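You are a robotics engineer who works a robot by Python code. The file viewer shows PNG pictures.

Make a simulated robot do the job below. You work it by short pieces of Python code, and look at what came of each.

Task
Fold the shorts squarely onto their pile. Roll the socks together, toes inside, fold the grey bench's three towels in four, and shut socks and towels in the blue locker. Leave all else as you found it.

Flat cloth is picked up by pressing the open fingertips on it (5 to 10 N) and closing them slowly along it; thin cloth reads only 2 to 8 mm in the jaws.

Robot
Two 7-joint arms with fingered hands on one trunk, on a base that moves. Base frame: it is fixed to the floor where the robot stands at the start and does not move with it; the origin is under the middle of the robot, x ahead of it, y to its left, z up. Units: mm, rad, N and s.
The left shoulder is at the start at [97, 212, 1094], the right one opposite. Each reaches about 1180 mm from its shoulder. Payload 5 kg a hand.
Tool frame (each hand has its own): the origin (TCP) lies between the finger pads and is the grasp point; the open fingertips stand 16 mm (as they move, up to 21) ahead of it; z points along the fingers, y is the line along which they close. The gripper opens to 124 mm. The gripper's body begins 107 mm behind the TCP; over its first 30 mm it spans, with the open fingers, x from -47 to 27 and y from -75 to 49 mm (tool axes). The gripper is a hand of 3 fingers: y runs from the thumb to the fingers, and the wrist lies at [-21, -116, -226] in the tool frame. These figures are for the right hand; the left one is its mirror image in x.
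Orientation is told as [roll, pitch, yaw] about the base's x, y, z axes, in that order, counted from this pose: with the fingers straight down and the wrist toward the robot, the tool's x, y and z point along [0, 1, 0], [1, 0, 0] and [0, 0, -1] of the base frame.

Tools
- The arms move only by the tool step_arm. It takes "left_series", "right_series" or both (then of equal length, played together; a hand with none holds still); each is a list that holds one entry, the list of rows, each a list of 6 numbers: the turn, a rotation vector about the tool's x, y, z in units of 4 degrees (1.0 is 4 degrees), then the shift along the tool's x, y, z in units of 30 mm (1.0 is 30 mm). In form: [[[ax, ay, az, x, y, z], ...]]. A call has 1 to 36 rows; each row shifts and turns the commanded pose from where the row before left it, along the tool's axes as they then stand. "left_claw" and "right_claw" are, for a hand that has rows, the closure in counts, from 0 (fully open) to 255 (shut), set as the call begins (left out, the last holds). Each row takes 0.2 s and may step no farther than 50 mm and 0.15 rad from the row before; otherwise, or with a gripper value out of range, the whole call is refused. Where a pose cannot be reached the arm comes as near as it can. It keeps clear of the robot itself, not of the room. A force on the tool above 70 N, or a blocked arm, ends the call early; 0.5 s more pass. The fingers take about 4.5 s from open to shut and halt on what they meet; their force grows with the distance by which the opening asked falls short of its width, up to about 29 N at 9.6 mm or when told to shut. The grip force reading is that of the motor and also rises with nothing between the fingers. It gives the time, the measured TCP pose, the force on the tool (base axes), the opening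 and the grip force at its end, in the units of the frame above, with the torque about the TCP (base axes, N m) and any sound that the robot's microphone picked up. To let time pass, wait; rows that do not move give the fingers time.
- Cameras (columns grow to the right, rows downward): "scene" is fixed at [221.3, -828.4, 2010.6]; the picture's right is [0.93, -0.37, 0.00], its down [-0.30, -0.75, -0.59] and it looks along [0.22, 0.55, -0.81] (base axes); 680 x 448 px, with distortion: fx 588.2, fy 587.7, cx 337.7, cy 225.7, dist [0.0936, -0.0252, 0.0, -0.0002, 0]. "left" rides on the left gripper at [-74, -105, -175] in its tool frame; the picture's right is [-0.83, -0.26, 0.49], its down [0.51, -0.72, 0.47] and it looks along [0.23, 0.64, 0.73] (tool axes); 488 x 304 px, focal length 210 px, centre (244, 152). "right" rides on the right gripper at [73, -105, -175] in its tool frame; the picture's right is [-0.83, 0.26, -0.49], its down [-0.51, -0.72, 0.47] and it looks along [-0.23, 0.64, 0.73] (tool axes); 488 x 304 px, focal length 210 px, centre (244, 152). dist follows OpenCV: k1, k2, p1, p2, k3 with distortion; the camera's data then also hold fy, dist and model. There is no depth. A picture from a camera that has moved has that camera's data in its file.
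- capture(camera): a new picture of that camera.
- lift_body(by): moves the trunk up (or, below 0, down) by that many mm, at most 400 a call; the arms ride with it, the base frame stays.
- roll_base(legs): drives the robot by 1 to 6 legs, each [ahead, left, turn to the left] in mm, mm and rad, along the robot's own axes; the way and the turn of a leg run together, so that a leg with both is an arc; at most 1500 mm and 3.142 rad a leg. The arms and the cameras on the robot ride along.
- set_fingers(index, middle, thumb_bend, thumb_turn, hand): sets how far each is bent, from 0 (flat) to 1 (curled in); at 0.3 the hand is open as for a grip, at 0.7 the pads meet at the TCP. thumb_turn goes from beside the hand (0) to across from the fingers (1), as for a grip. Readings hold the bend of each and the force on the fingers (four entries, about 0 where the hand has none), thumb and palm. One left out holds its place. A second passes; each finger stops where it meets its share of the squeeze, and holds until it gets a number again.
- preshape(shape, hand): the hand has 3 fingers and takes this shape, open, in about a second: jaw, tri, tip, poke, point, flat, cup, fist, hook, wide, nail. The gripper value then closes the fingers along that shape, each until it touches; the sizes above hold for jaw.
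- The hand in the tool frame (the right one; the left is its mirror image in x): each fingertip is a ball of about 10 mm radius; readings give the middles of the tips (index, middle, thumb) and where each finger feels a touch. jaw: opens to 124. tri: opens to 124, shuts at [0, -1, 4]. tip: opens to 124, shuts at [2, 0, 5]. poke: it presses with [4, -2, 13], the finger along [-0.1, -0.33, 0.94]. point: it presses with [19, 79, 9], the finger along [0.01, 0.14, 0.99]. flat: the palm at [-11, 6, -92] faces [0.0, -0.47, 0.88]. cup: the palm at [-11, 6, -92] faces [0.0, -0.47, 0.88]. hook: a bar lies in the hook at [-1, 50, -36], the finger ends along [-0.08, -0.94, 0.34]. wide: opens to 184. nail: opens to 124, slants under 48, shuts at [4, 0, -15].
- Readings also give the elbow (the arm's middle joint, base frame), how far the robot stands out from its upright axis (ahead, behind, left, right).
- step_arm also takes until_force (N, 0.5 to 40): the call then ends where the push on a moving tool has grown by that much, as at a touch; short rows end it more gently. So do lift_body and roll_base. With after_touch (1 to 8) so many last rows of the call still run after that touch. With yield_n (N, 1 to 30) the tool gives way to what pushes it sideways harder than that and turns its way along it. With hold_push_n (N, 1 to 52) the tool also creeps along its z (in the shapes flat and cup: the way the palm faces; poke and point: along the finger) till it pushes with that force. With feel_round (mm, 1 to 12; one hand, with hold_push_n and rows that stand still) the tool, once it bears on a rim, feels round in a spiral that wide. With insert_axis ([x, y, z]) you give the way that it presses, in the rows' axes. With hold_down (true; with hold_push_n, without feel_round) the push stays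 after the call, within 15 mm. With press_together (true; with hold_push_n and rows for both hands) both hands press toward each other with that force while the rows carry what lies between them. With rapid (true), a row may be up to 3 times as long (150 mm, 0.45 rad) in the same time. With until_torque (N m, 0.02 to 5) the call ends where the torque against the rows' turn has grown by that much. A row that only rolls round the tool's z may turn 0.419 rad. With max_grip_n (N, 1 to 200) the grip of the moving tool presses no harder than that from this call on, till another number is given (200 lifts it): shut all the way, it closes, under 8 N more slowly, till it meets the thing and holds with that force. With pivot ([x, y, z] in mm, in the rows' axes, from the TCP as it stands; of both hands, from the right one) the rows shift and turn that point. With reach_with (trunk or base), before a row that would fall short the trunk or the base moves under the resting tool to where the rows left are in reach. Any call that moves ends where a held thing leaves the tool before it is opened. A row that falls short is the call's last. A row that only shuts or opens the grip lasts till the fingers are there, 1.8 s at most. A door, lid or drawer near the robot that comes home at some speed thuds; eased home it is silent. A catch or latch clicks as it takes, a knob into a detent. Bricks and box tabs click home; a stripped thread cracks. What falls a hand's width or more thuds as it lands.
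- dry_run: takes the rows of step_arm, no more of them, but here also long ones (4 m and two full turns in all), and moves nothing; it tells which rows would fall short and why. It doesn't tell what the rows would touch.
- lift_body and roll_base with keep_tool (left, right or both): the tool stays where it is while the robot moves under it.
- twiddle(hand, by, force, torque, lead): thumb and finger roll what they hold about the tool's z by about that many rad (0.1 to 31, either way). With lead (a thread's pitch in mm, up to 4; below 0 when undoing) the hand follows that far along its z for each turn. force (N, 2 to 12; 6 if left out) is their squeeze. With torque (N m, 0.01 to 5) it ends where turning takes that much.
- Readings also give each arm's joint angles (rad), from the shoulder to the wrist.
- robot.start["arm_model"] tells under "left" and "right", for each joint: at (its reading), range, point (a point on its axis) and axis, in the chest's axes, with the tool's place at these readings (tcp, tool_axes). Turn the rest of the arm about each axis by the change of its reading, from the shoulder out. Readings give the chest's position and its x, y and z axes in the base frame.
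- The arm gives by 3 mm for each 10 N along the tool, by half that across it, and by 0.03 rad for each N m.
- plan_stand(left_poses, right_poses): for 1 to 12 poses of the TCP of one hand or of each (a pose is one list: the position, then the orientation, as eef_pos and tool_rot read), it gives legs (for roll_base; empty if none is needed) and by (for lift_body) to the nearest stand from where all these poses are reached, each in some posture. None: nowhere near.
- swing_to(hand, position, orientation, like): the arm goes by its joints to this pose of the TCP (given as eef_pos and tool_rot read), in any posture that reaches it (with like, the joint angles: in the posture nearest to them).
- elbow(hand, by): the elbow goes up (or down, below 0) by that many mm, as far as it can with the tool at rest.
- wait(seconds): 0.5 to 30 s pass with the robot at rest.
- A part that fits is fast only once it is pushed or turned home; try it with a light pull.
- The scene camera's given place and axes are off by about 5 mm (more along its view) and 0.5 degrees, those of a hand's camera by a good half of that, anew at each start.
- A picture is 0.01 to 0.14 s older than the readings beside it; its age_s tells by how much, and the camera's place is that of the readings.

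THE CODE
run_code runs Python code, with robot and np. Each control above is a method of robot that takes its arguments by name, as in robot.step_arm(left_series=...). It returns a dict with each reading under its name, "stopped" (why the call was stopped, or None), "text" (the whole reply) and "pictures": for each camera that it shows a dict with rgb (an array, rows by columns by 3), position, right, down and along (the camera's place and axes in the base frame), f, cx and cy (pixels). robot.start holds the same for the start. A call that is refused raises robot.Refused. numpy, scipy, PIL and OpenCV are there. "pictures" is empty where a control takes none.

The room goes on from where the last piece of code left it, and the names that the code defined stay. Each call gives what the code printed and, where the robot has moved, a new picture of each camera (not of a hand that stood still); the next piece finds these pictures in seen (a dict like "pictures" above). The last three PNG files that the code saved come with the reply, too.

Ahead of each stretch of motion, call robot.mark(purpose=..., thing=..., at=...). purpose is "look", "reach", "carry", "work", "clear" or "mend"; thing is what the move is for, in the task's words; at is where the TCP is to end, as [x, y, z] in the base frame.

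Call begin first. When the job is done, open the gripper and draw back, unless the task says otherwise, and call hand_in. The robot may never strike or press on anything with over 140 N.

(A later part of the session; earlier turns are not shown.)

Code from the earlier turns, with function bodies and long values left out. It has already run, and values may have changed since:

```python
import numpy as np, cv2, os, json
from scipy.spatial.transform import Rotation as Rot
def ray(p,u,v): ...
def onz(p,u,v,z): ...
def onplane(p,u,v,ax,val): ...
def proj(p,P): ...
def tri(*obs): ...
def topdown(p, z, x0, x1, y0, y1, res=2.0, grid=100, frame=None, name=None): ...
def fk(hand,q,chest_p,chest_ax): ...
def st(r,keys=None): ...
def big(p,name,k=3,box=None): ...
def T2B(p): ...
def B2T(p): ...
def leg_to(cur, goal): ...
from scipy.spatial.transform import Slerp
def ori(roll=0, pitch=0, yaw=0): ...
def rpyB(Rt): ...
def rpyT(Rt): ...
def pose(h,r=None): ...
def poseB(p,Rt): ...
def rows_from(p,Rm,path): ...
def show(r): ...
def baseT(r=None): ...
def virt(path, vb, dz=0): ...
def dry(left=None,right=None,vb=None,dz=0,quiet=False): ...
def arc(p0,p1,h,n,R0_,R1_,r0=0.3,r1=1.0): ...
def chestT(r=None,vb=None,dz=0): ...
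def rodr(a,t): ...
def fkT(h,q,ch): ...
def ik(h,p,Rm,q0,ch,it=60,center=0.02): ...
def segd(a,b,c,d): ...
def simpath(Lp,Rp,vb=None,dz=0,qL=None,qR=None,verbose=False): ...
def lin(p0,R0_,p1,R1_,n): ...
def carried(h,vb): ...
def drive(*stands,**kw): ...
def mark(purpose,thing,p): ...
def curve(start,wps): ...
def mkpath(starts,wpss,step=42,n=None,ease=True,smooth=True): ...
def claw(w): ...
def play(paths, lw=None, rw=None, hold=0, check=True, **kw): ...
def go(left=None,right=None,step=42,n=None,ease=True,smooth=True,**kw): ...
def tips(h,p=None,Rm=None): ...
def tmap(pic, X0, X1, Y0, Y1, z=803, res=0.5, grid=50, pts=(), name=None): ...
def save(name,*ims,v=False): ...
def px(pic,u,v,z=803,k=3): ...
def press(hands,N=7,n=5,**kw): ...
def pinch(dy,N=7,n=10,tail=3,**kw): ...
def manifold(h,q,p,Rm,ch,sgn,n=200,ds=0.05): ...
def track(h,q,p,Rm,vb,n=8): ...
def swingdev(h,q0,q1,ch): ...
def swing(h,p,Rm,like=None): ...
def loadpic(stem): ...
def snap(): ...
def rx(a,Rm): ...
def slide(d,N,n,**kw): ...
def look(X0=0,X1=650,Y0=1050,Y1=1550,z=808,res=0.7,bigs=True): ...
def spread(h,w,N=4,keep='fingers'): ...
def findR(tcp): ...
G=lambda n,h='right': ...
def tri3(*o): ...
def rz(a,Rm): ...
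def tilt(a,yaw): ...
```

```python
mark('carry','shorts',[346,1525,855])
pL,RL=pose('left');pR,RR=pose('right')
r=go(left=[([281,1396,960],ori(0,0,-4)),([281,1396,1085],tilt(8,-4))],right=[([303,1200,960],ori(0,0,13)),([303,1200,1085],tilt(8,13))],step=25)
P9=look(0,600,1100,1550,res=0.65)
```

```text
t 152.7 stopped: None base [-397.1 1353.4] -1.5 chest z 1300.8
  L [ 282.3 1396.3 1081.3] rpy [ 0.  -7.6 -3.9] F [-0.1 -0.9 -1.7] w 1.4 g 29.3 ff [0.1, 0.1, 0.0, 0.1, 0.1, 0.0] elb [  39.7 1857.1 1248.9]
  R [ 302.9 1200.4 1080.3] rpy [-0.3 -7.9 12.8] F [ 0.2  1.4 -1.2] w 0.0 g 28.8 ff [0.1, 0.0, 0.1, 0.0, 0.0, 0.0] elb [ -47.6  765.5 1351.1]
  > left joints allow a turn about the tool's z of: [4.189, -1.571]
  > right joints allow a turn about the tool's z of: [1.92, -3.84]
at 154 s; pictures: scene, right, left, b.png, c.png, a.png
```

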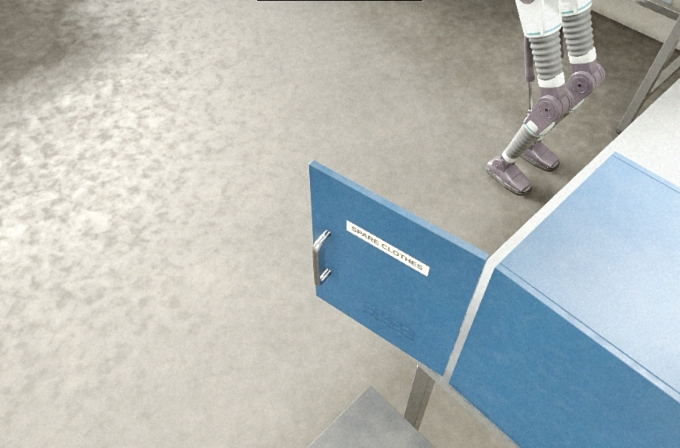

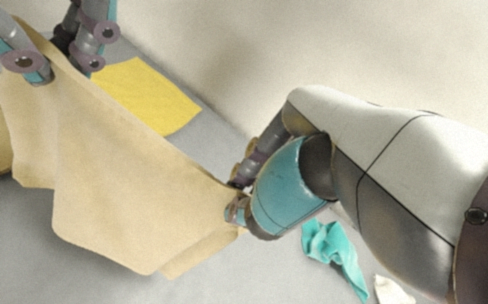

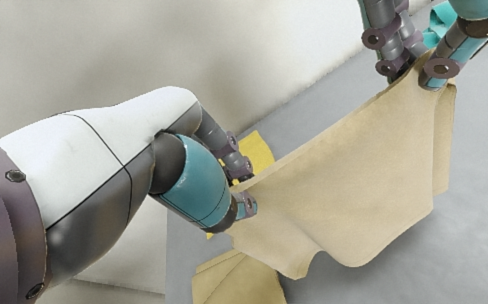

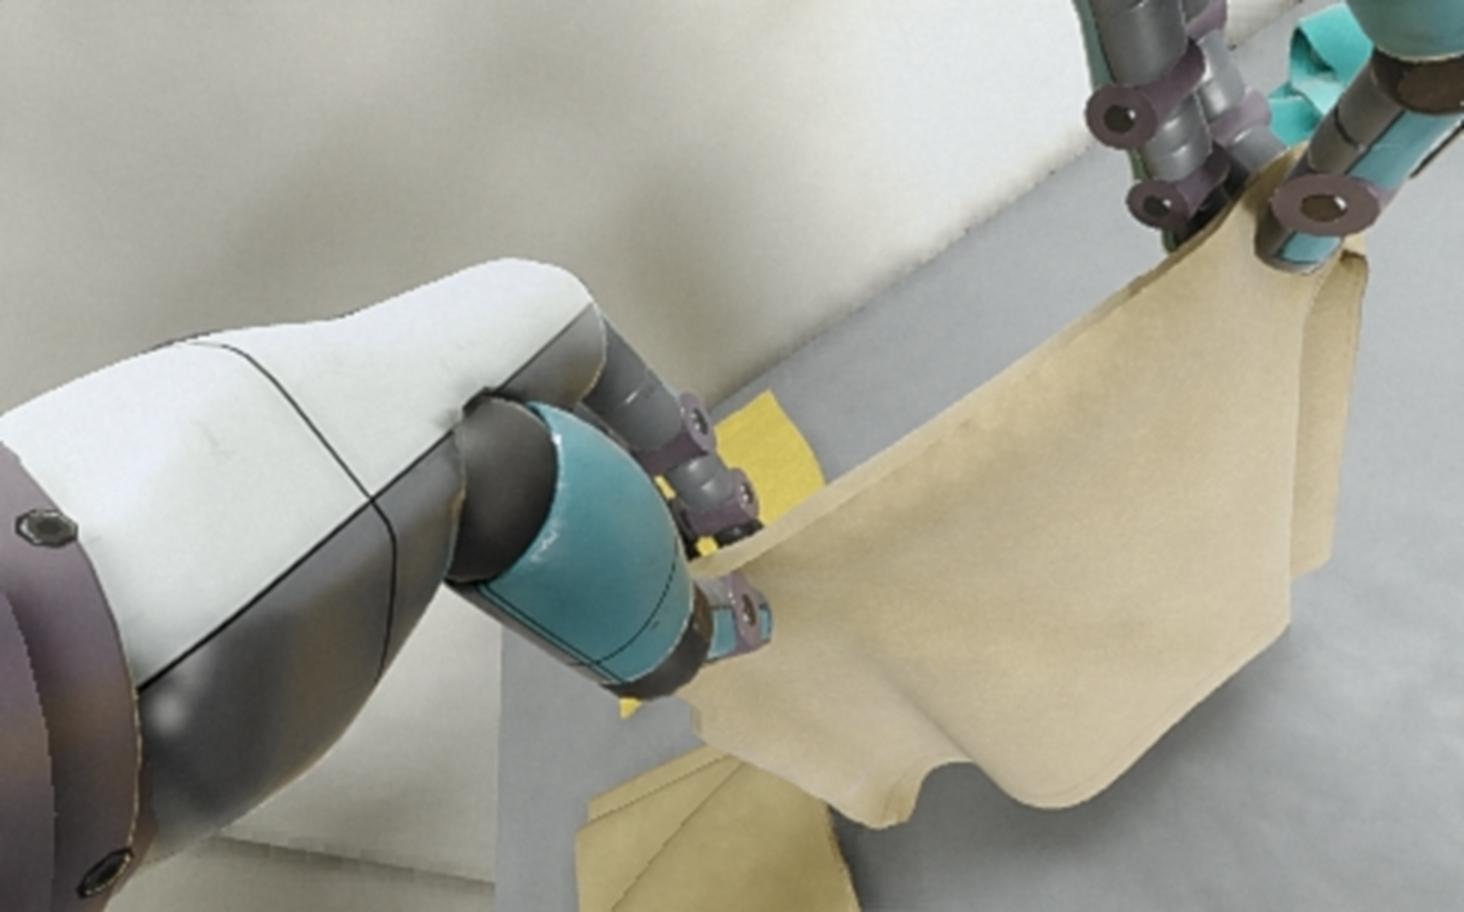

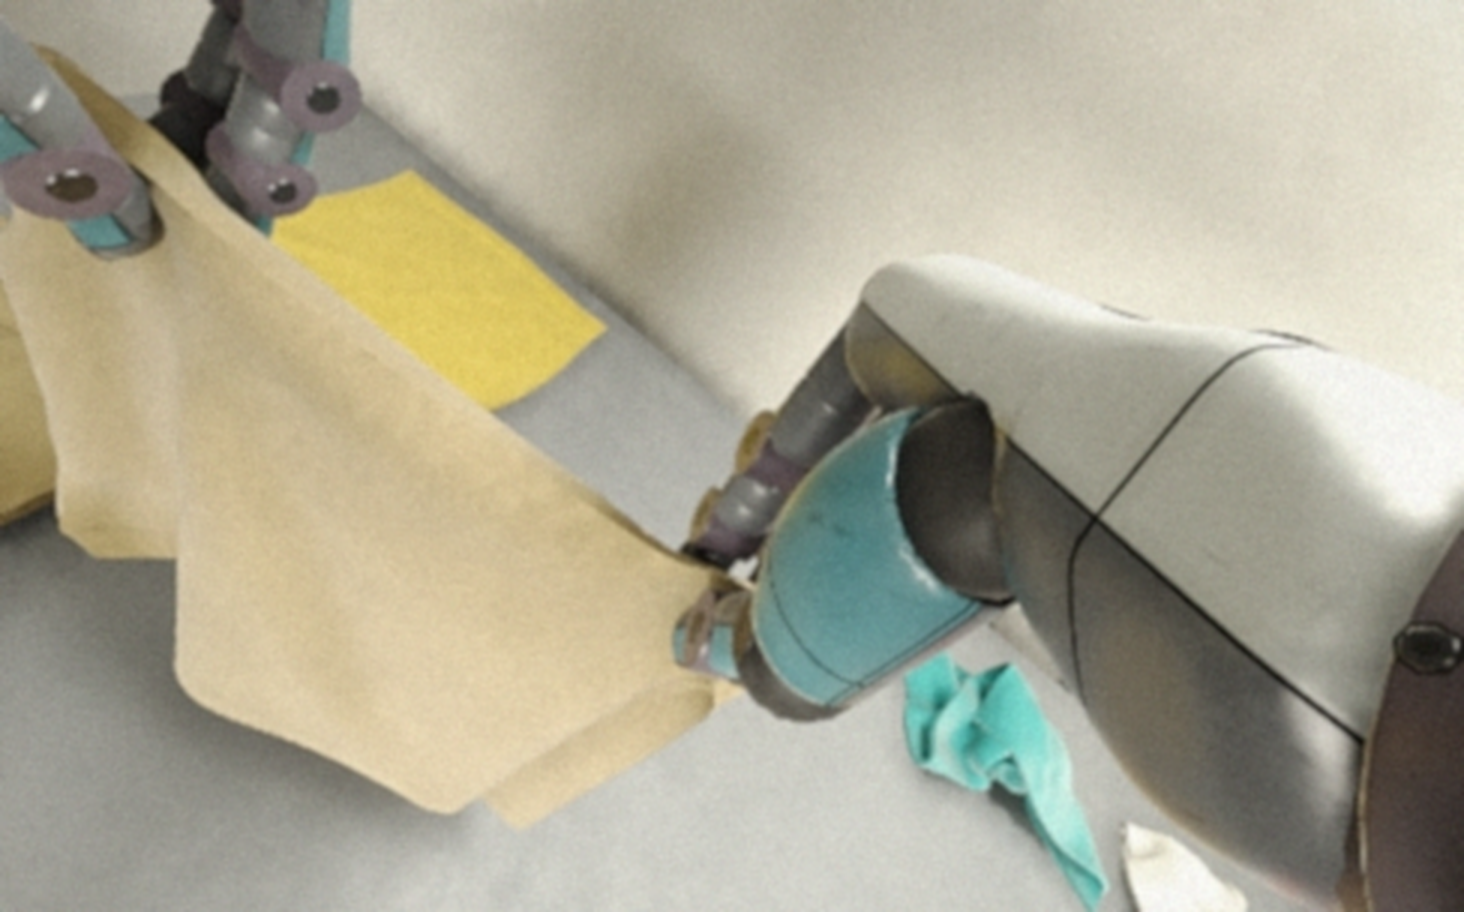

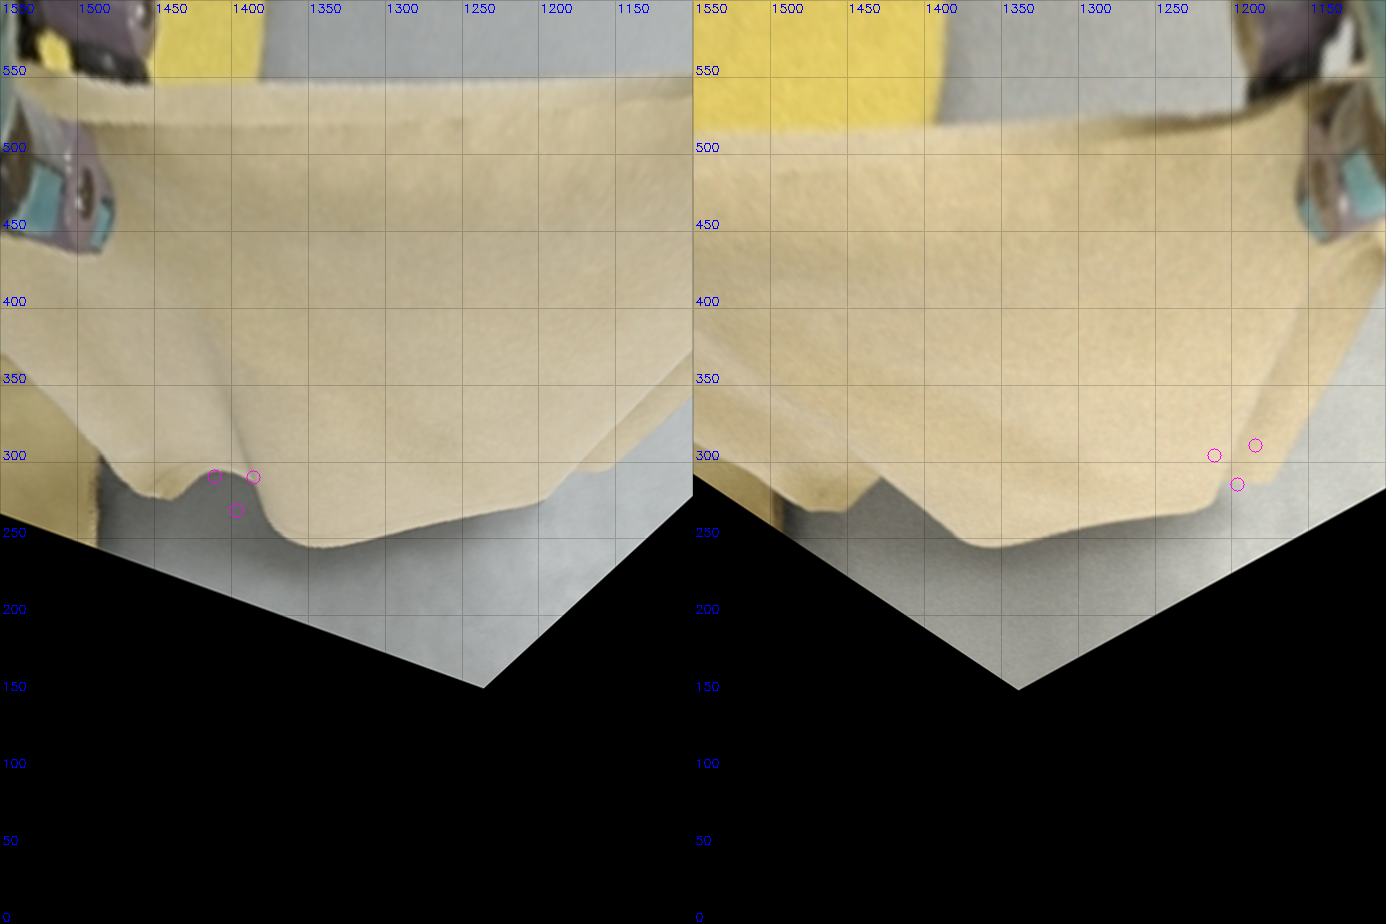

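```python
Lc,Rc=P9['left'],P9['right']
print('upper inner',tri3((Lc,1290,625),(Rc,452,812)),'lower inner',tri3((Lc,1330,562),(Rc,520,828)),'outer',tri3((Lc,880,828),(Rc,97,557)),'bulge',tri3((Lc,1065,805),(Rc,190,690)))
print(carried('left',(-360,1130,45))[0],carried('right',(-360,1130,45))[0])
```

```text
upper inner (array([ 255.5, 1217.4,  875. ]), [0.7, 0.7]) lower inner (array([ 267.1, 1186.3,  882. ]), [1.0, 1.0]) outer (array([ 276.7, 1459.4,  793.7]), [4.8, 4.8]) bulge (array([ 237. , 1349.8,  851.8]), [0.9, 0.9])
[  76.7 1652.3 1081.3] [ 233.  1532.3 1080.3]
at 154 s; pictures: none, as the robot has not moved
```

```python
vb=(-360,1130,45)
tL=virt([([149,1785,1100],tilt(8,80))],vb);tR=virt([([346,1785,1100],tilt(8,97))],vb);print(tL[0][0],tR[0][0])
pL,_=pose('left');pR,_=pose('right')
def pairpath(L0,R0_,L1,R1,n):
    # rigid-like move of two grips: centre straight, the line between them turning
    out=([],[]);c0=(L0[0]+R0_[0])/2;c1=(np.array(L1[0])+R1[0])/2;d0=L0[0]-R0_[0];d1=np.array(L1[0],float)-R1[0]
    a0=np.arctan2(d0[1],d0[0]);da=(np.arctan2(d1[1],d1[0])-a0+np.pi)%(2*np.pi)-np.pi
    sl=[Slerp([0,1],Rot.from_matrix([A[1],B[1]])) for A,B in((L0,L1),(R0_,R1))]
    for i in range(1,n+1):
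        u=(1-np.cos(np.pi*i/n))/2;l=np.hypot(*d0[:2])*(1-u)+np.hypot(*d1[:2])*u;a=a0+da*u
        d=np.array([l*np.cos(a),l*np.sin(a),d0[2]*(1-u)+d1[2]*u]);c=c0+(c1-c0)*u
        out[0].append((c+d/2,sl[0](u).as_matrix()));out[1].append((c-d/2,sl[1](u).as_matrix()))
    return out
a,b=pairpath(pose('left'),pose('right'),tL[0],tR[0],14)
mark('carry','shorts',[346,1525,855])
r=play({'left':a,'right':b})
r=drive(vb)
P9=look(0,600,1400,1900,z=827,res=0.65)
```

```text
[ 428.4 1435.3 1100. ] [ 564.  1292.4 1100. ]
t 157.9 stopped: None base [-397.1 1353.4] -1.5 chest z 1300.3
  L [ 428.7 1435.2 1099.9] rpy [ 0.  -8.  33.2] F [ 0.9 -0.4 -1.4] w 0.8 g 28.9 ff [0.0, 0.0, 0.0, 0.0, 0.0, 0.0] elb [  97.5 1767.  1260.1]
  R [ 564.1 1293.3 1099.2] rpy [-0.3 -7.8 50.7] F [-0.4  1.2 -1. ] w 0.0 g 28.8 ff [0.0, 0.0, 0.0, 0.0, 0.0, 0.1] elb [  99.   954.9 1307.9]
  > left joints allow a turn about the tool's z of: [4.363, -1.571]
  > right joints allow a turn about the tool's z of: [1.92, -0.698]
t 161.0 stopped: None base [-352.5 1124.8] 45.8 chest z 1300.3
  L [ 142.5 1788.5 1098.8] rpy [ 0.  -8.  80.3] F [ 1.3  0.3 -1.6] w 0.6 g 29.5 ff [0.1, 0.0, 0.1, 0.1, 0.1, 0.0] elb [-326.2 1770.6 1259. ]
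  R [ 338.3 1791.3 1098.1] rpy [-0.3 -7.7 97.8] F [-1.6  0.5 -1.2] w 0.0 g 29.4 ff [0.1, 0.0, 0.0, 0.0, 0.0, 0.1] elb [ 270.1 1219.5 1306.9]
at 162 s; pictures: scene, right, left, b.png, c.png, a.png
```

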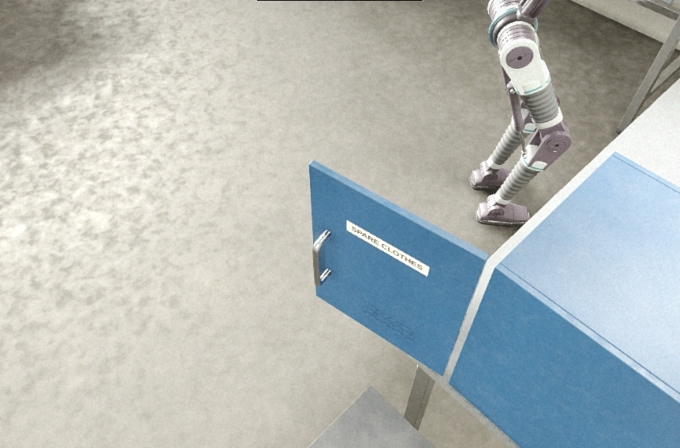

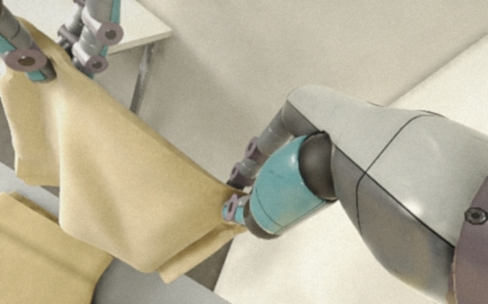

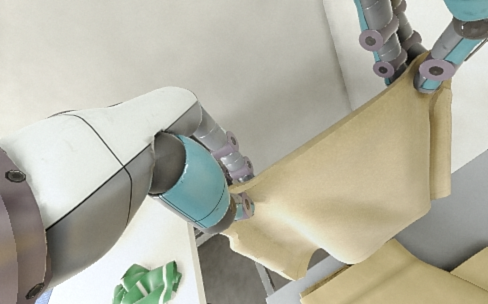

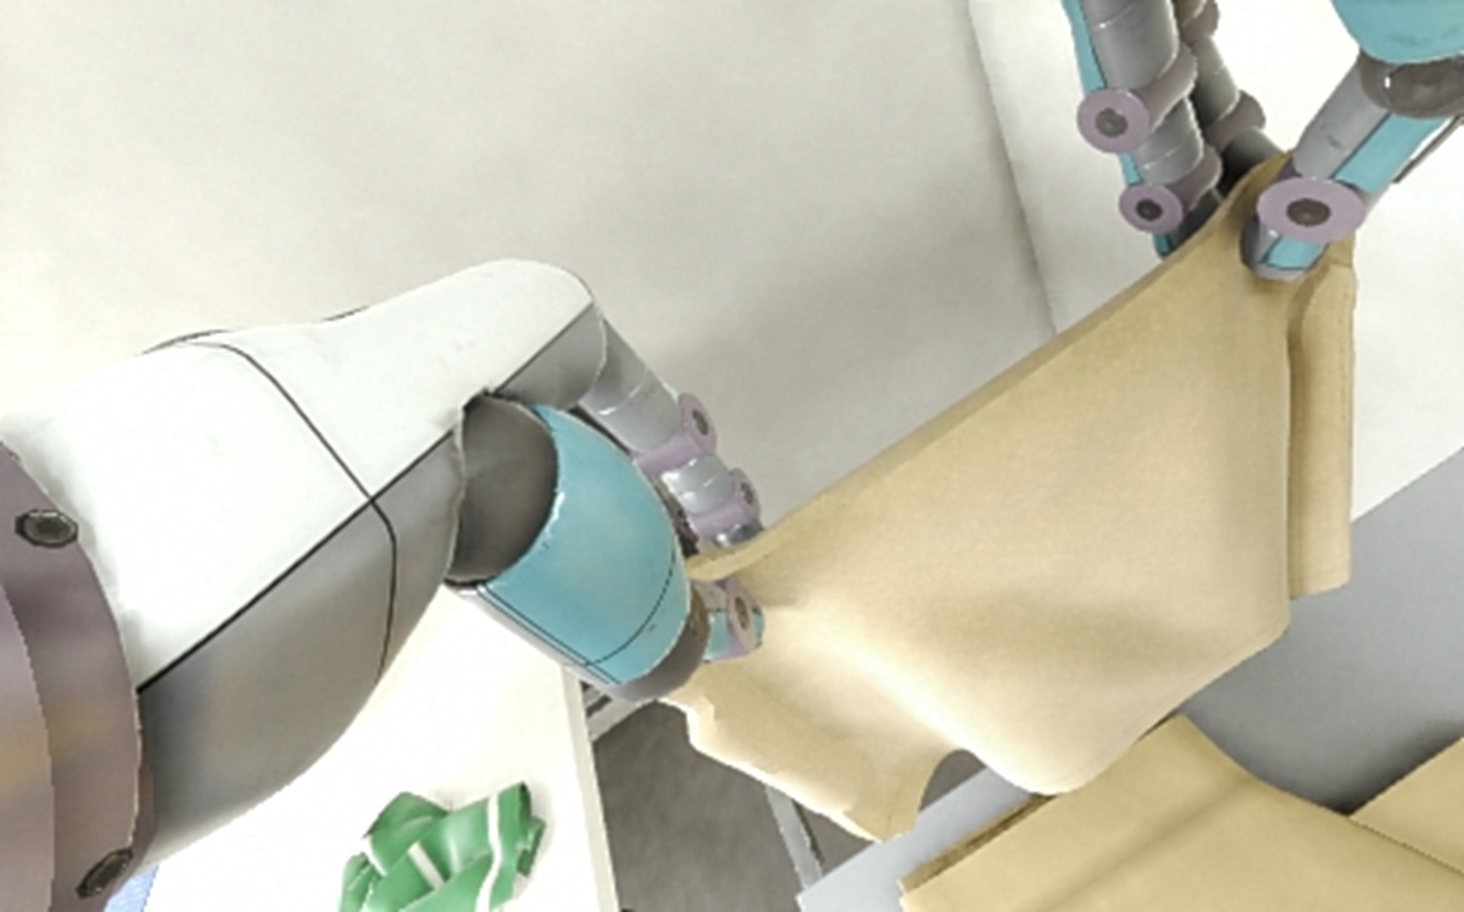

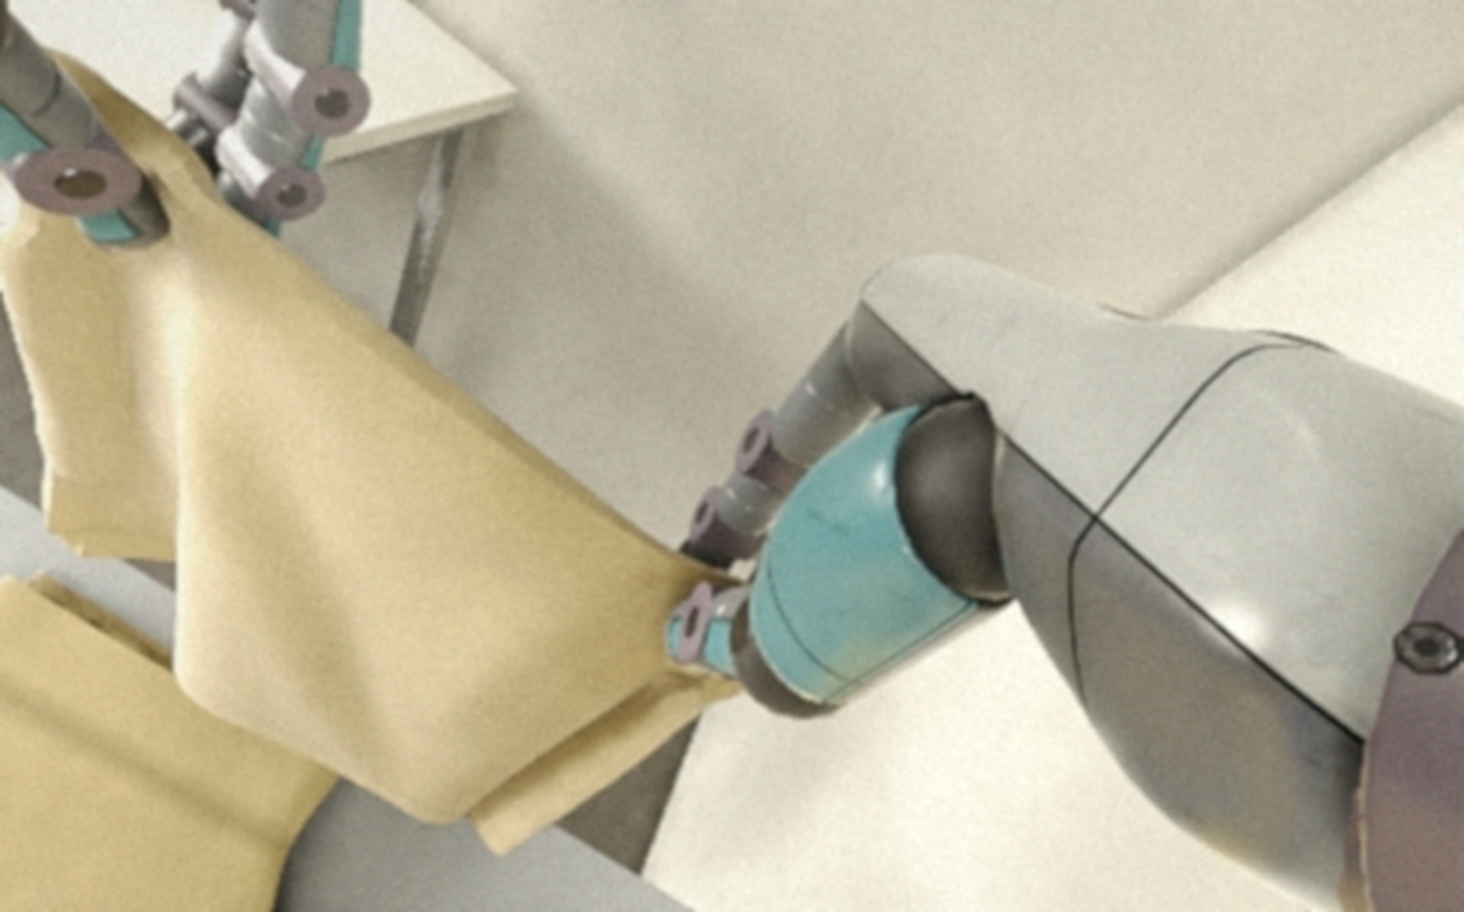

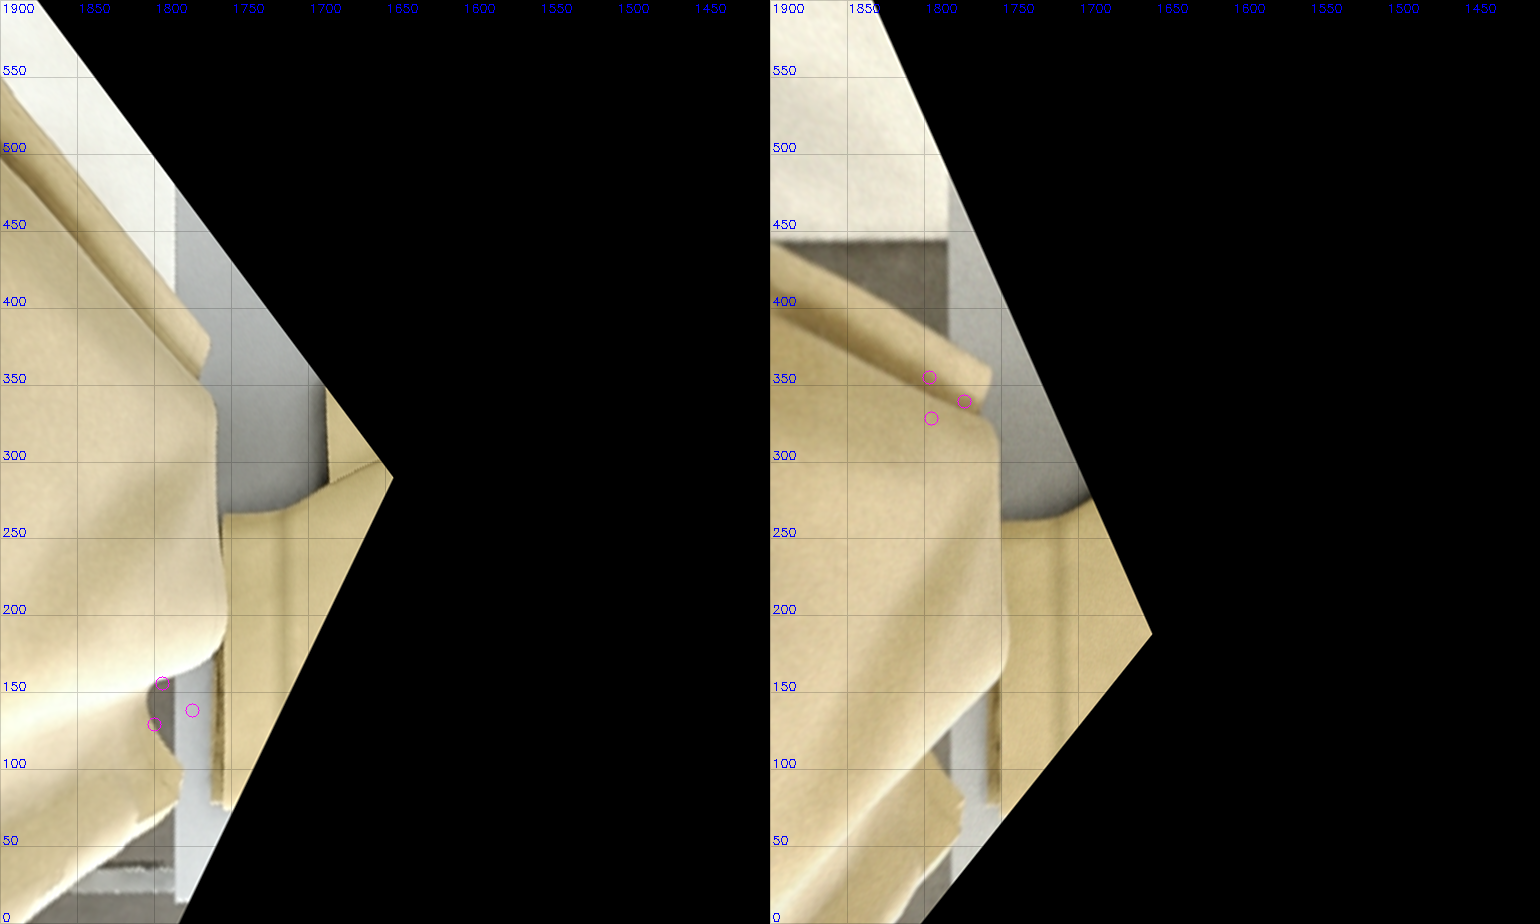

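```python
mark('carry','shorts',[344,1520,855])
W=[(1778,1062,8),(1735,1040,10),(1680,1012,14),(1610,950,22),(1560,900,28)]
r=go(left=[([146,y,z],tilt(t,80)) for y,z,t in W],right=[([343,y,z],tilt(t,97)) for y,z,t in W],step=20)
P9=look(0,500,1400,1850,z=832,res=0.6)
```

```text
t 166.6 stopped: None base [-352.4 1124.5] 45.8 chest z 1299.0
  L [ 146.6 1559.3  900.9] rpy [  0.1 -28.2  79.8] F [ 0.4  1.  -0.9] w 0.6 g 29.5 ff [0.1, 0.1, 0.0, 0.0, 0.0, 0.0] elb [-153.8 1672.1 1239.8]
  R [ 342.9 1559.4  899.7] rpy [ -0.3 -27.8  97.1] F [-0.5  0.8 -0.5] w 0.0 g 28.8 ff [0.0, 0.0, 0.1, 0.1, 0.1, 0.0] elb [ 286.3  937.6 1150.9]
  > left joints allow a turn about the tool's z of: [2.094, -0.524]
  > right joints allow a turn about the tool's z of: [0.175, -2.618]
at 167 s; pictures: scene, right, left, b.png, c.png, a.png
```

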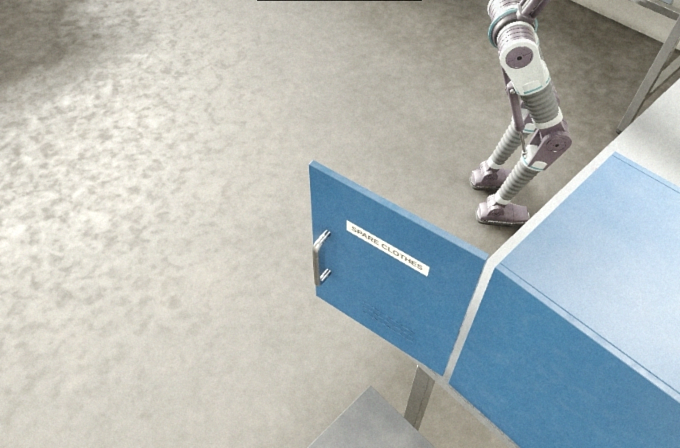

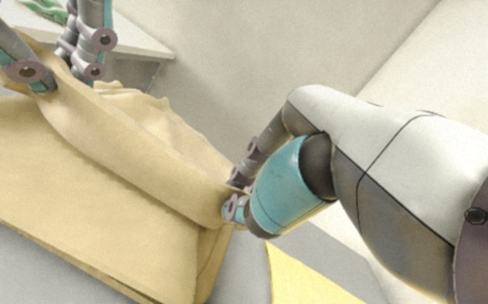

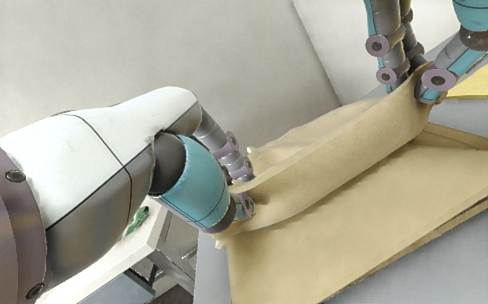

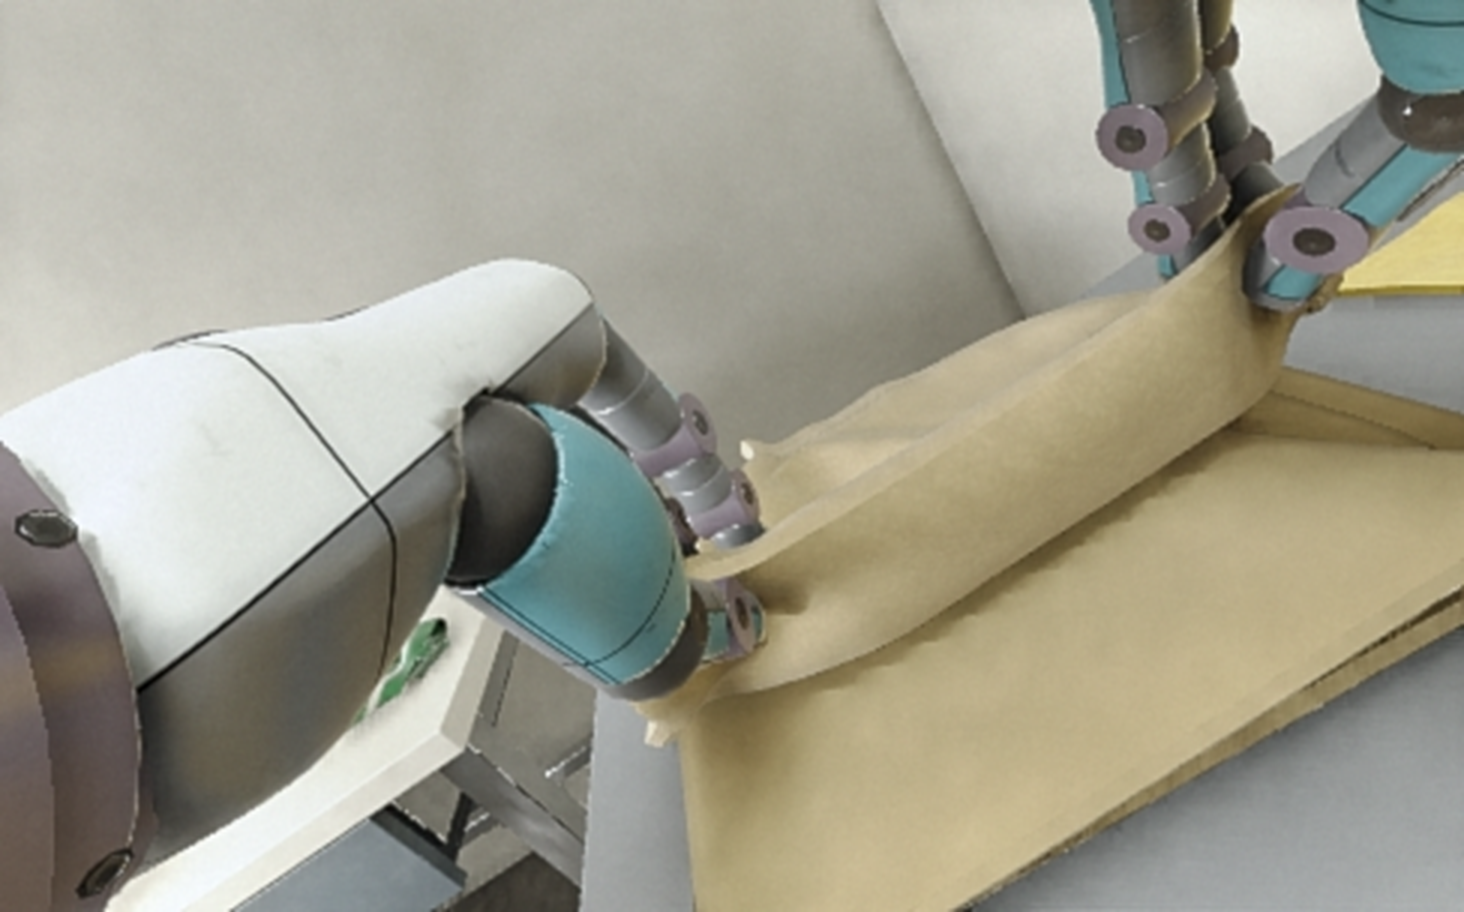

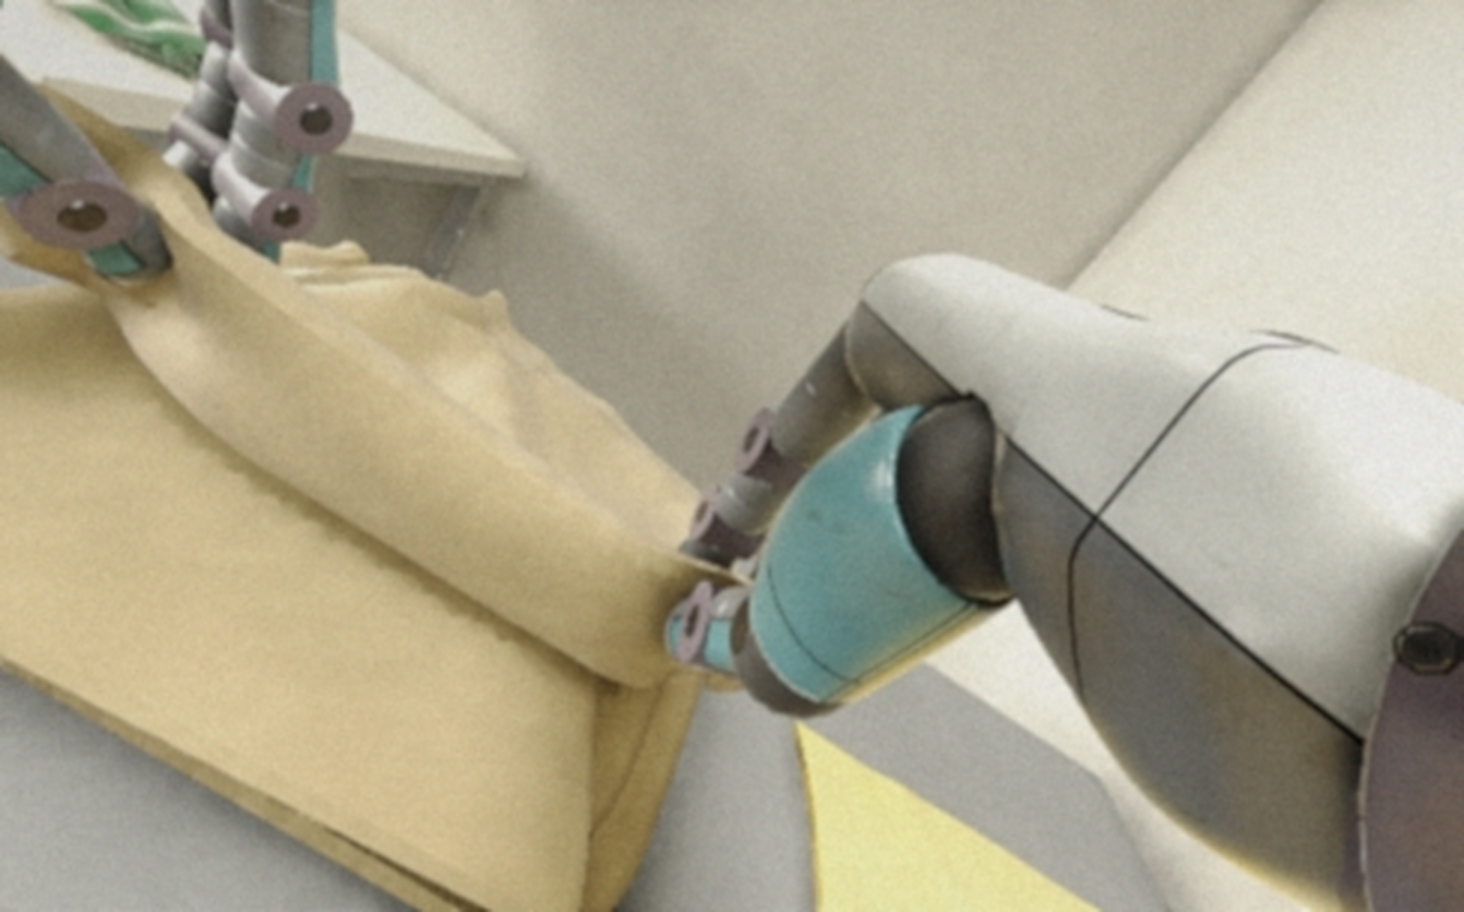

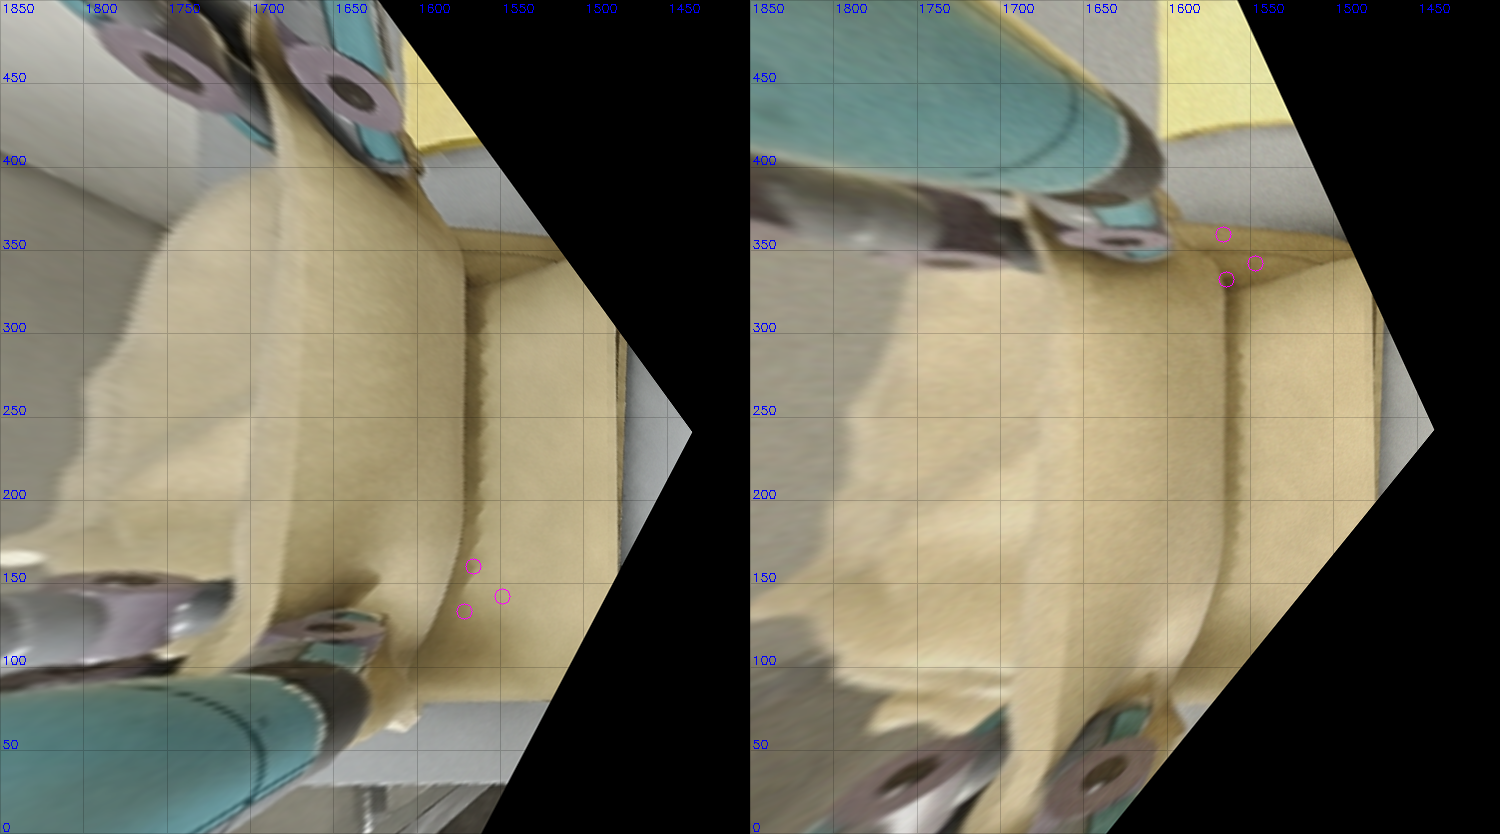

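```python
W=[(1535,876,34),(1516,857,38)]
r=go(left=[([146,y,z],tilt(t,80)) for y,z,t in W],right=[([343,y,z],tilt(t,97)) for y,z,t in W],step=14)
mark('clear','shorts',[343,1480,1000])
pL,RL=pose('left');pR,RR=pose('right')
aL=lin(pL,RL,pL+[0,-3,6],RL,6);aR=lin(pR,RR,pR+[0,-3,6],RR,6)
bL,bR=mkpath([aL[-1],aR[-1]],[[([146,1480,900],tilt(34,80)),([165,1500,1020],tilt(0,62))],[([343,1480,900],tilt(34,97)),([400,1470,1020],tilt(0,85))]],step=30)
r=play({'left':aL+bL,'right':aR+bR},lw=40,rw=40)
P9=look(0,500,1400,1850,z=840,res=0.6)
```

```text
t 168.6 stopped: None base [-352.4 1124.5] 45.8 chest z 1299.2
  L [ 146.2 1515.4  857.4] rpy [ -0.2 -37.7  80.1] F [0.8 2.2 0.5] w 0.4 g 28.8 ff [0.0, 0.0, 0.0, 0.1, 0.0, 0.1] elb [ -67.8 1576.8 1267.9]
  R [ 342.8 1515.8  858.7] rpy [  0.6 -38.4  96.5] F [-0.2  1.4  3.8] w 0.0 g 29.1 ff [0.0, 0.1, 0.0, 0.0, 0.1, 0.1] elb [ 235.5  887.4 1061.9]
  > left joints allow a turn about the tool's z of: [2.269, -0.175]
  > right joints allow a turn about the tool's z of: [0.873, -2.443]
t 172.6 stopped: None base [-352.4 1124.5] 45.8 chest z 1298.8
  L [ 164.1 1500.  1018.5] rpy [-0.1 -0.2 62.4] F [-0.4  0.1  0.2] w 40.0 g 0.0 ff [0.0, 0.0, 0.0, 0.0, 0.0, 0.0] elb [-207.1 1708.3 1371.9]
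  R [ 398.1 1470.5 1018.2] rpy [-0.1  0.1 85.2] F [-0.5  0.4 -0.6] w 41.6 g 0.1 ff [0.1, 0.0, 0.0, 0.1, 0.0, 0.0] elb [ 302.5  923.7 1241. ]
  > left joints allow a turn about the tool's z of: [4.712, -1.222]
  > right joints allow a turn about the tool's z of: [2.967, -2.793]
at 173 s; pictures: scene, right, left, b.png, c.png, a.png
```

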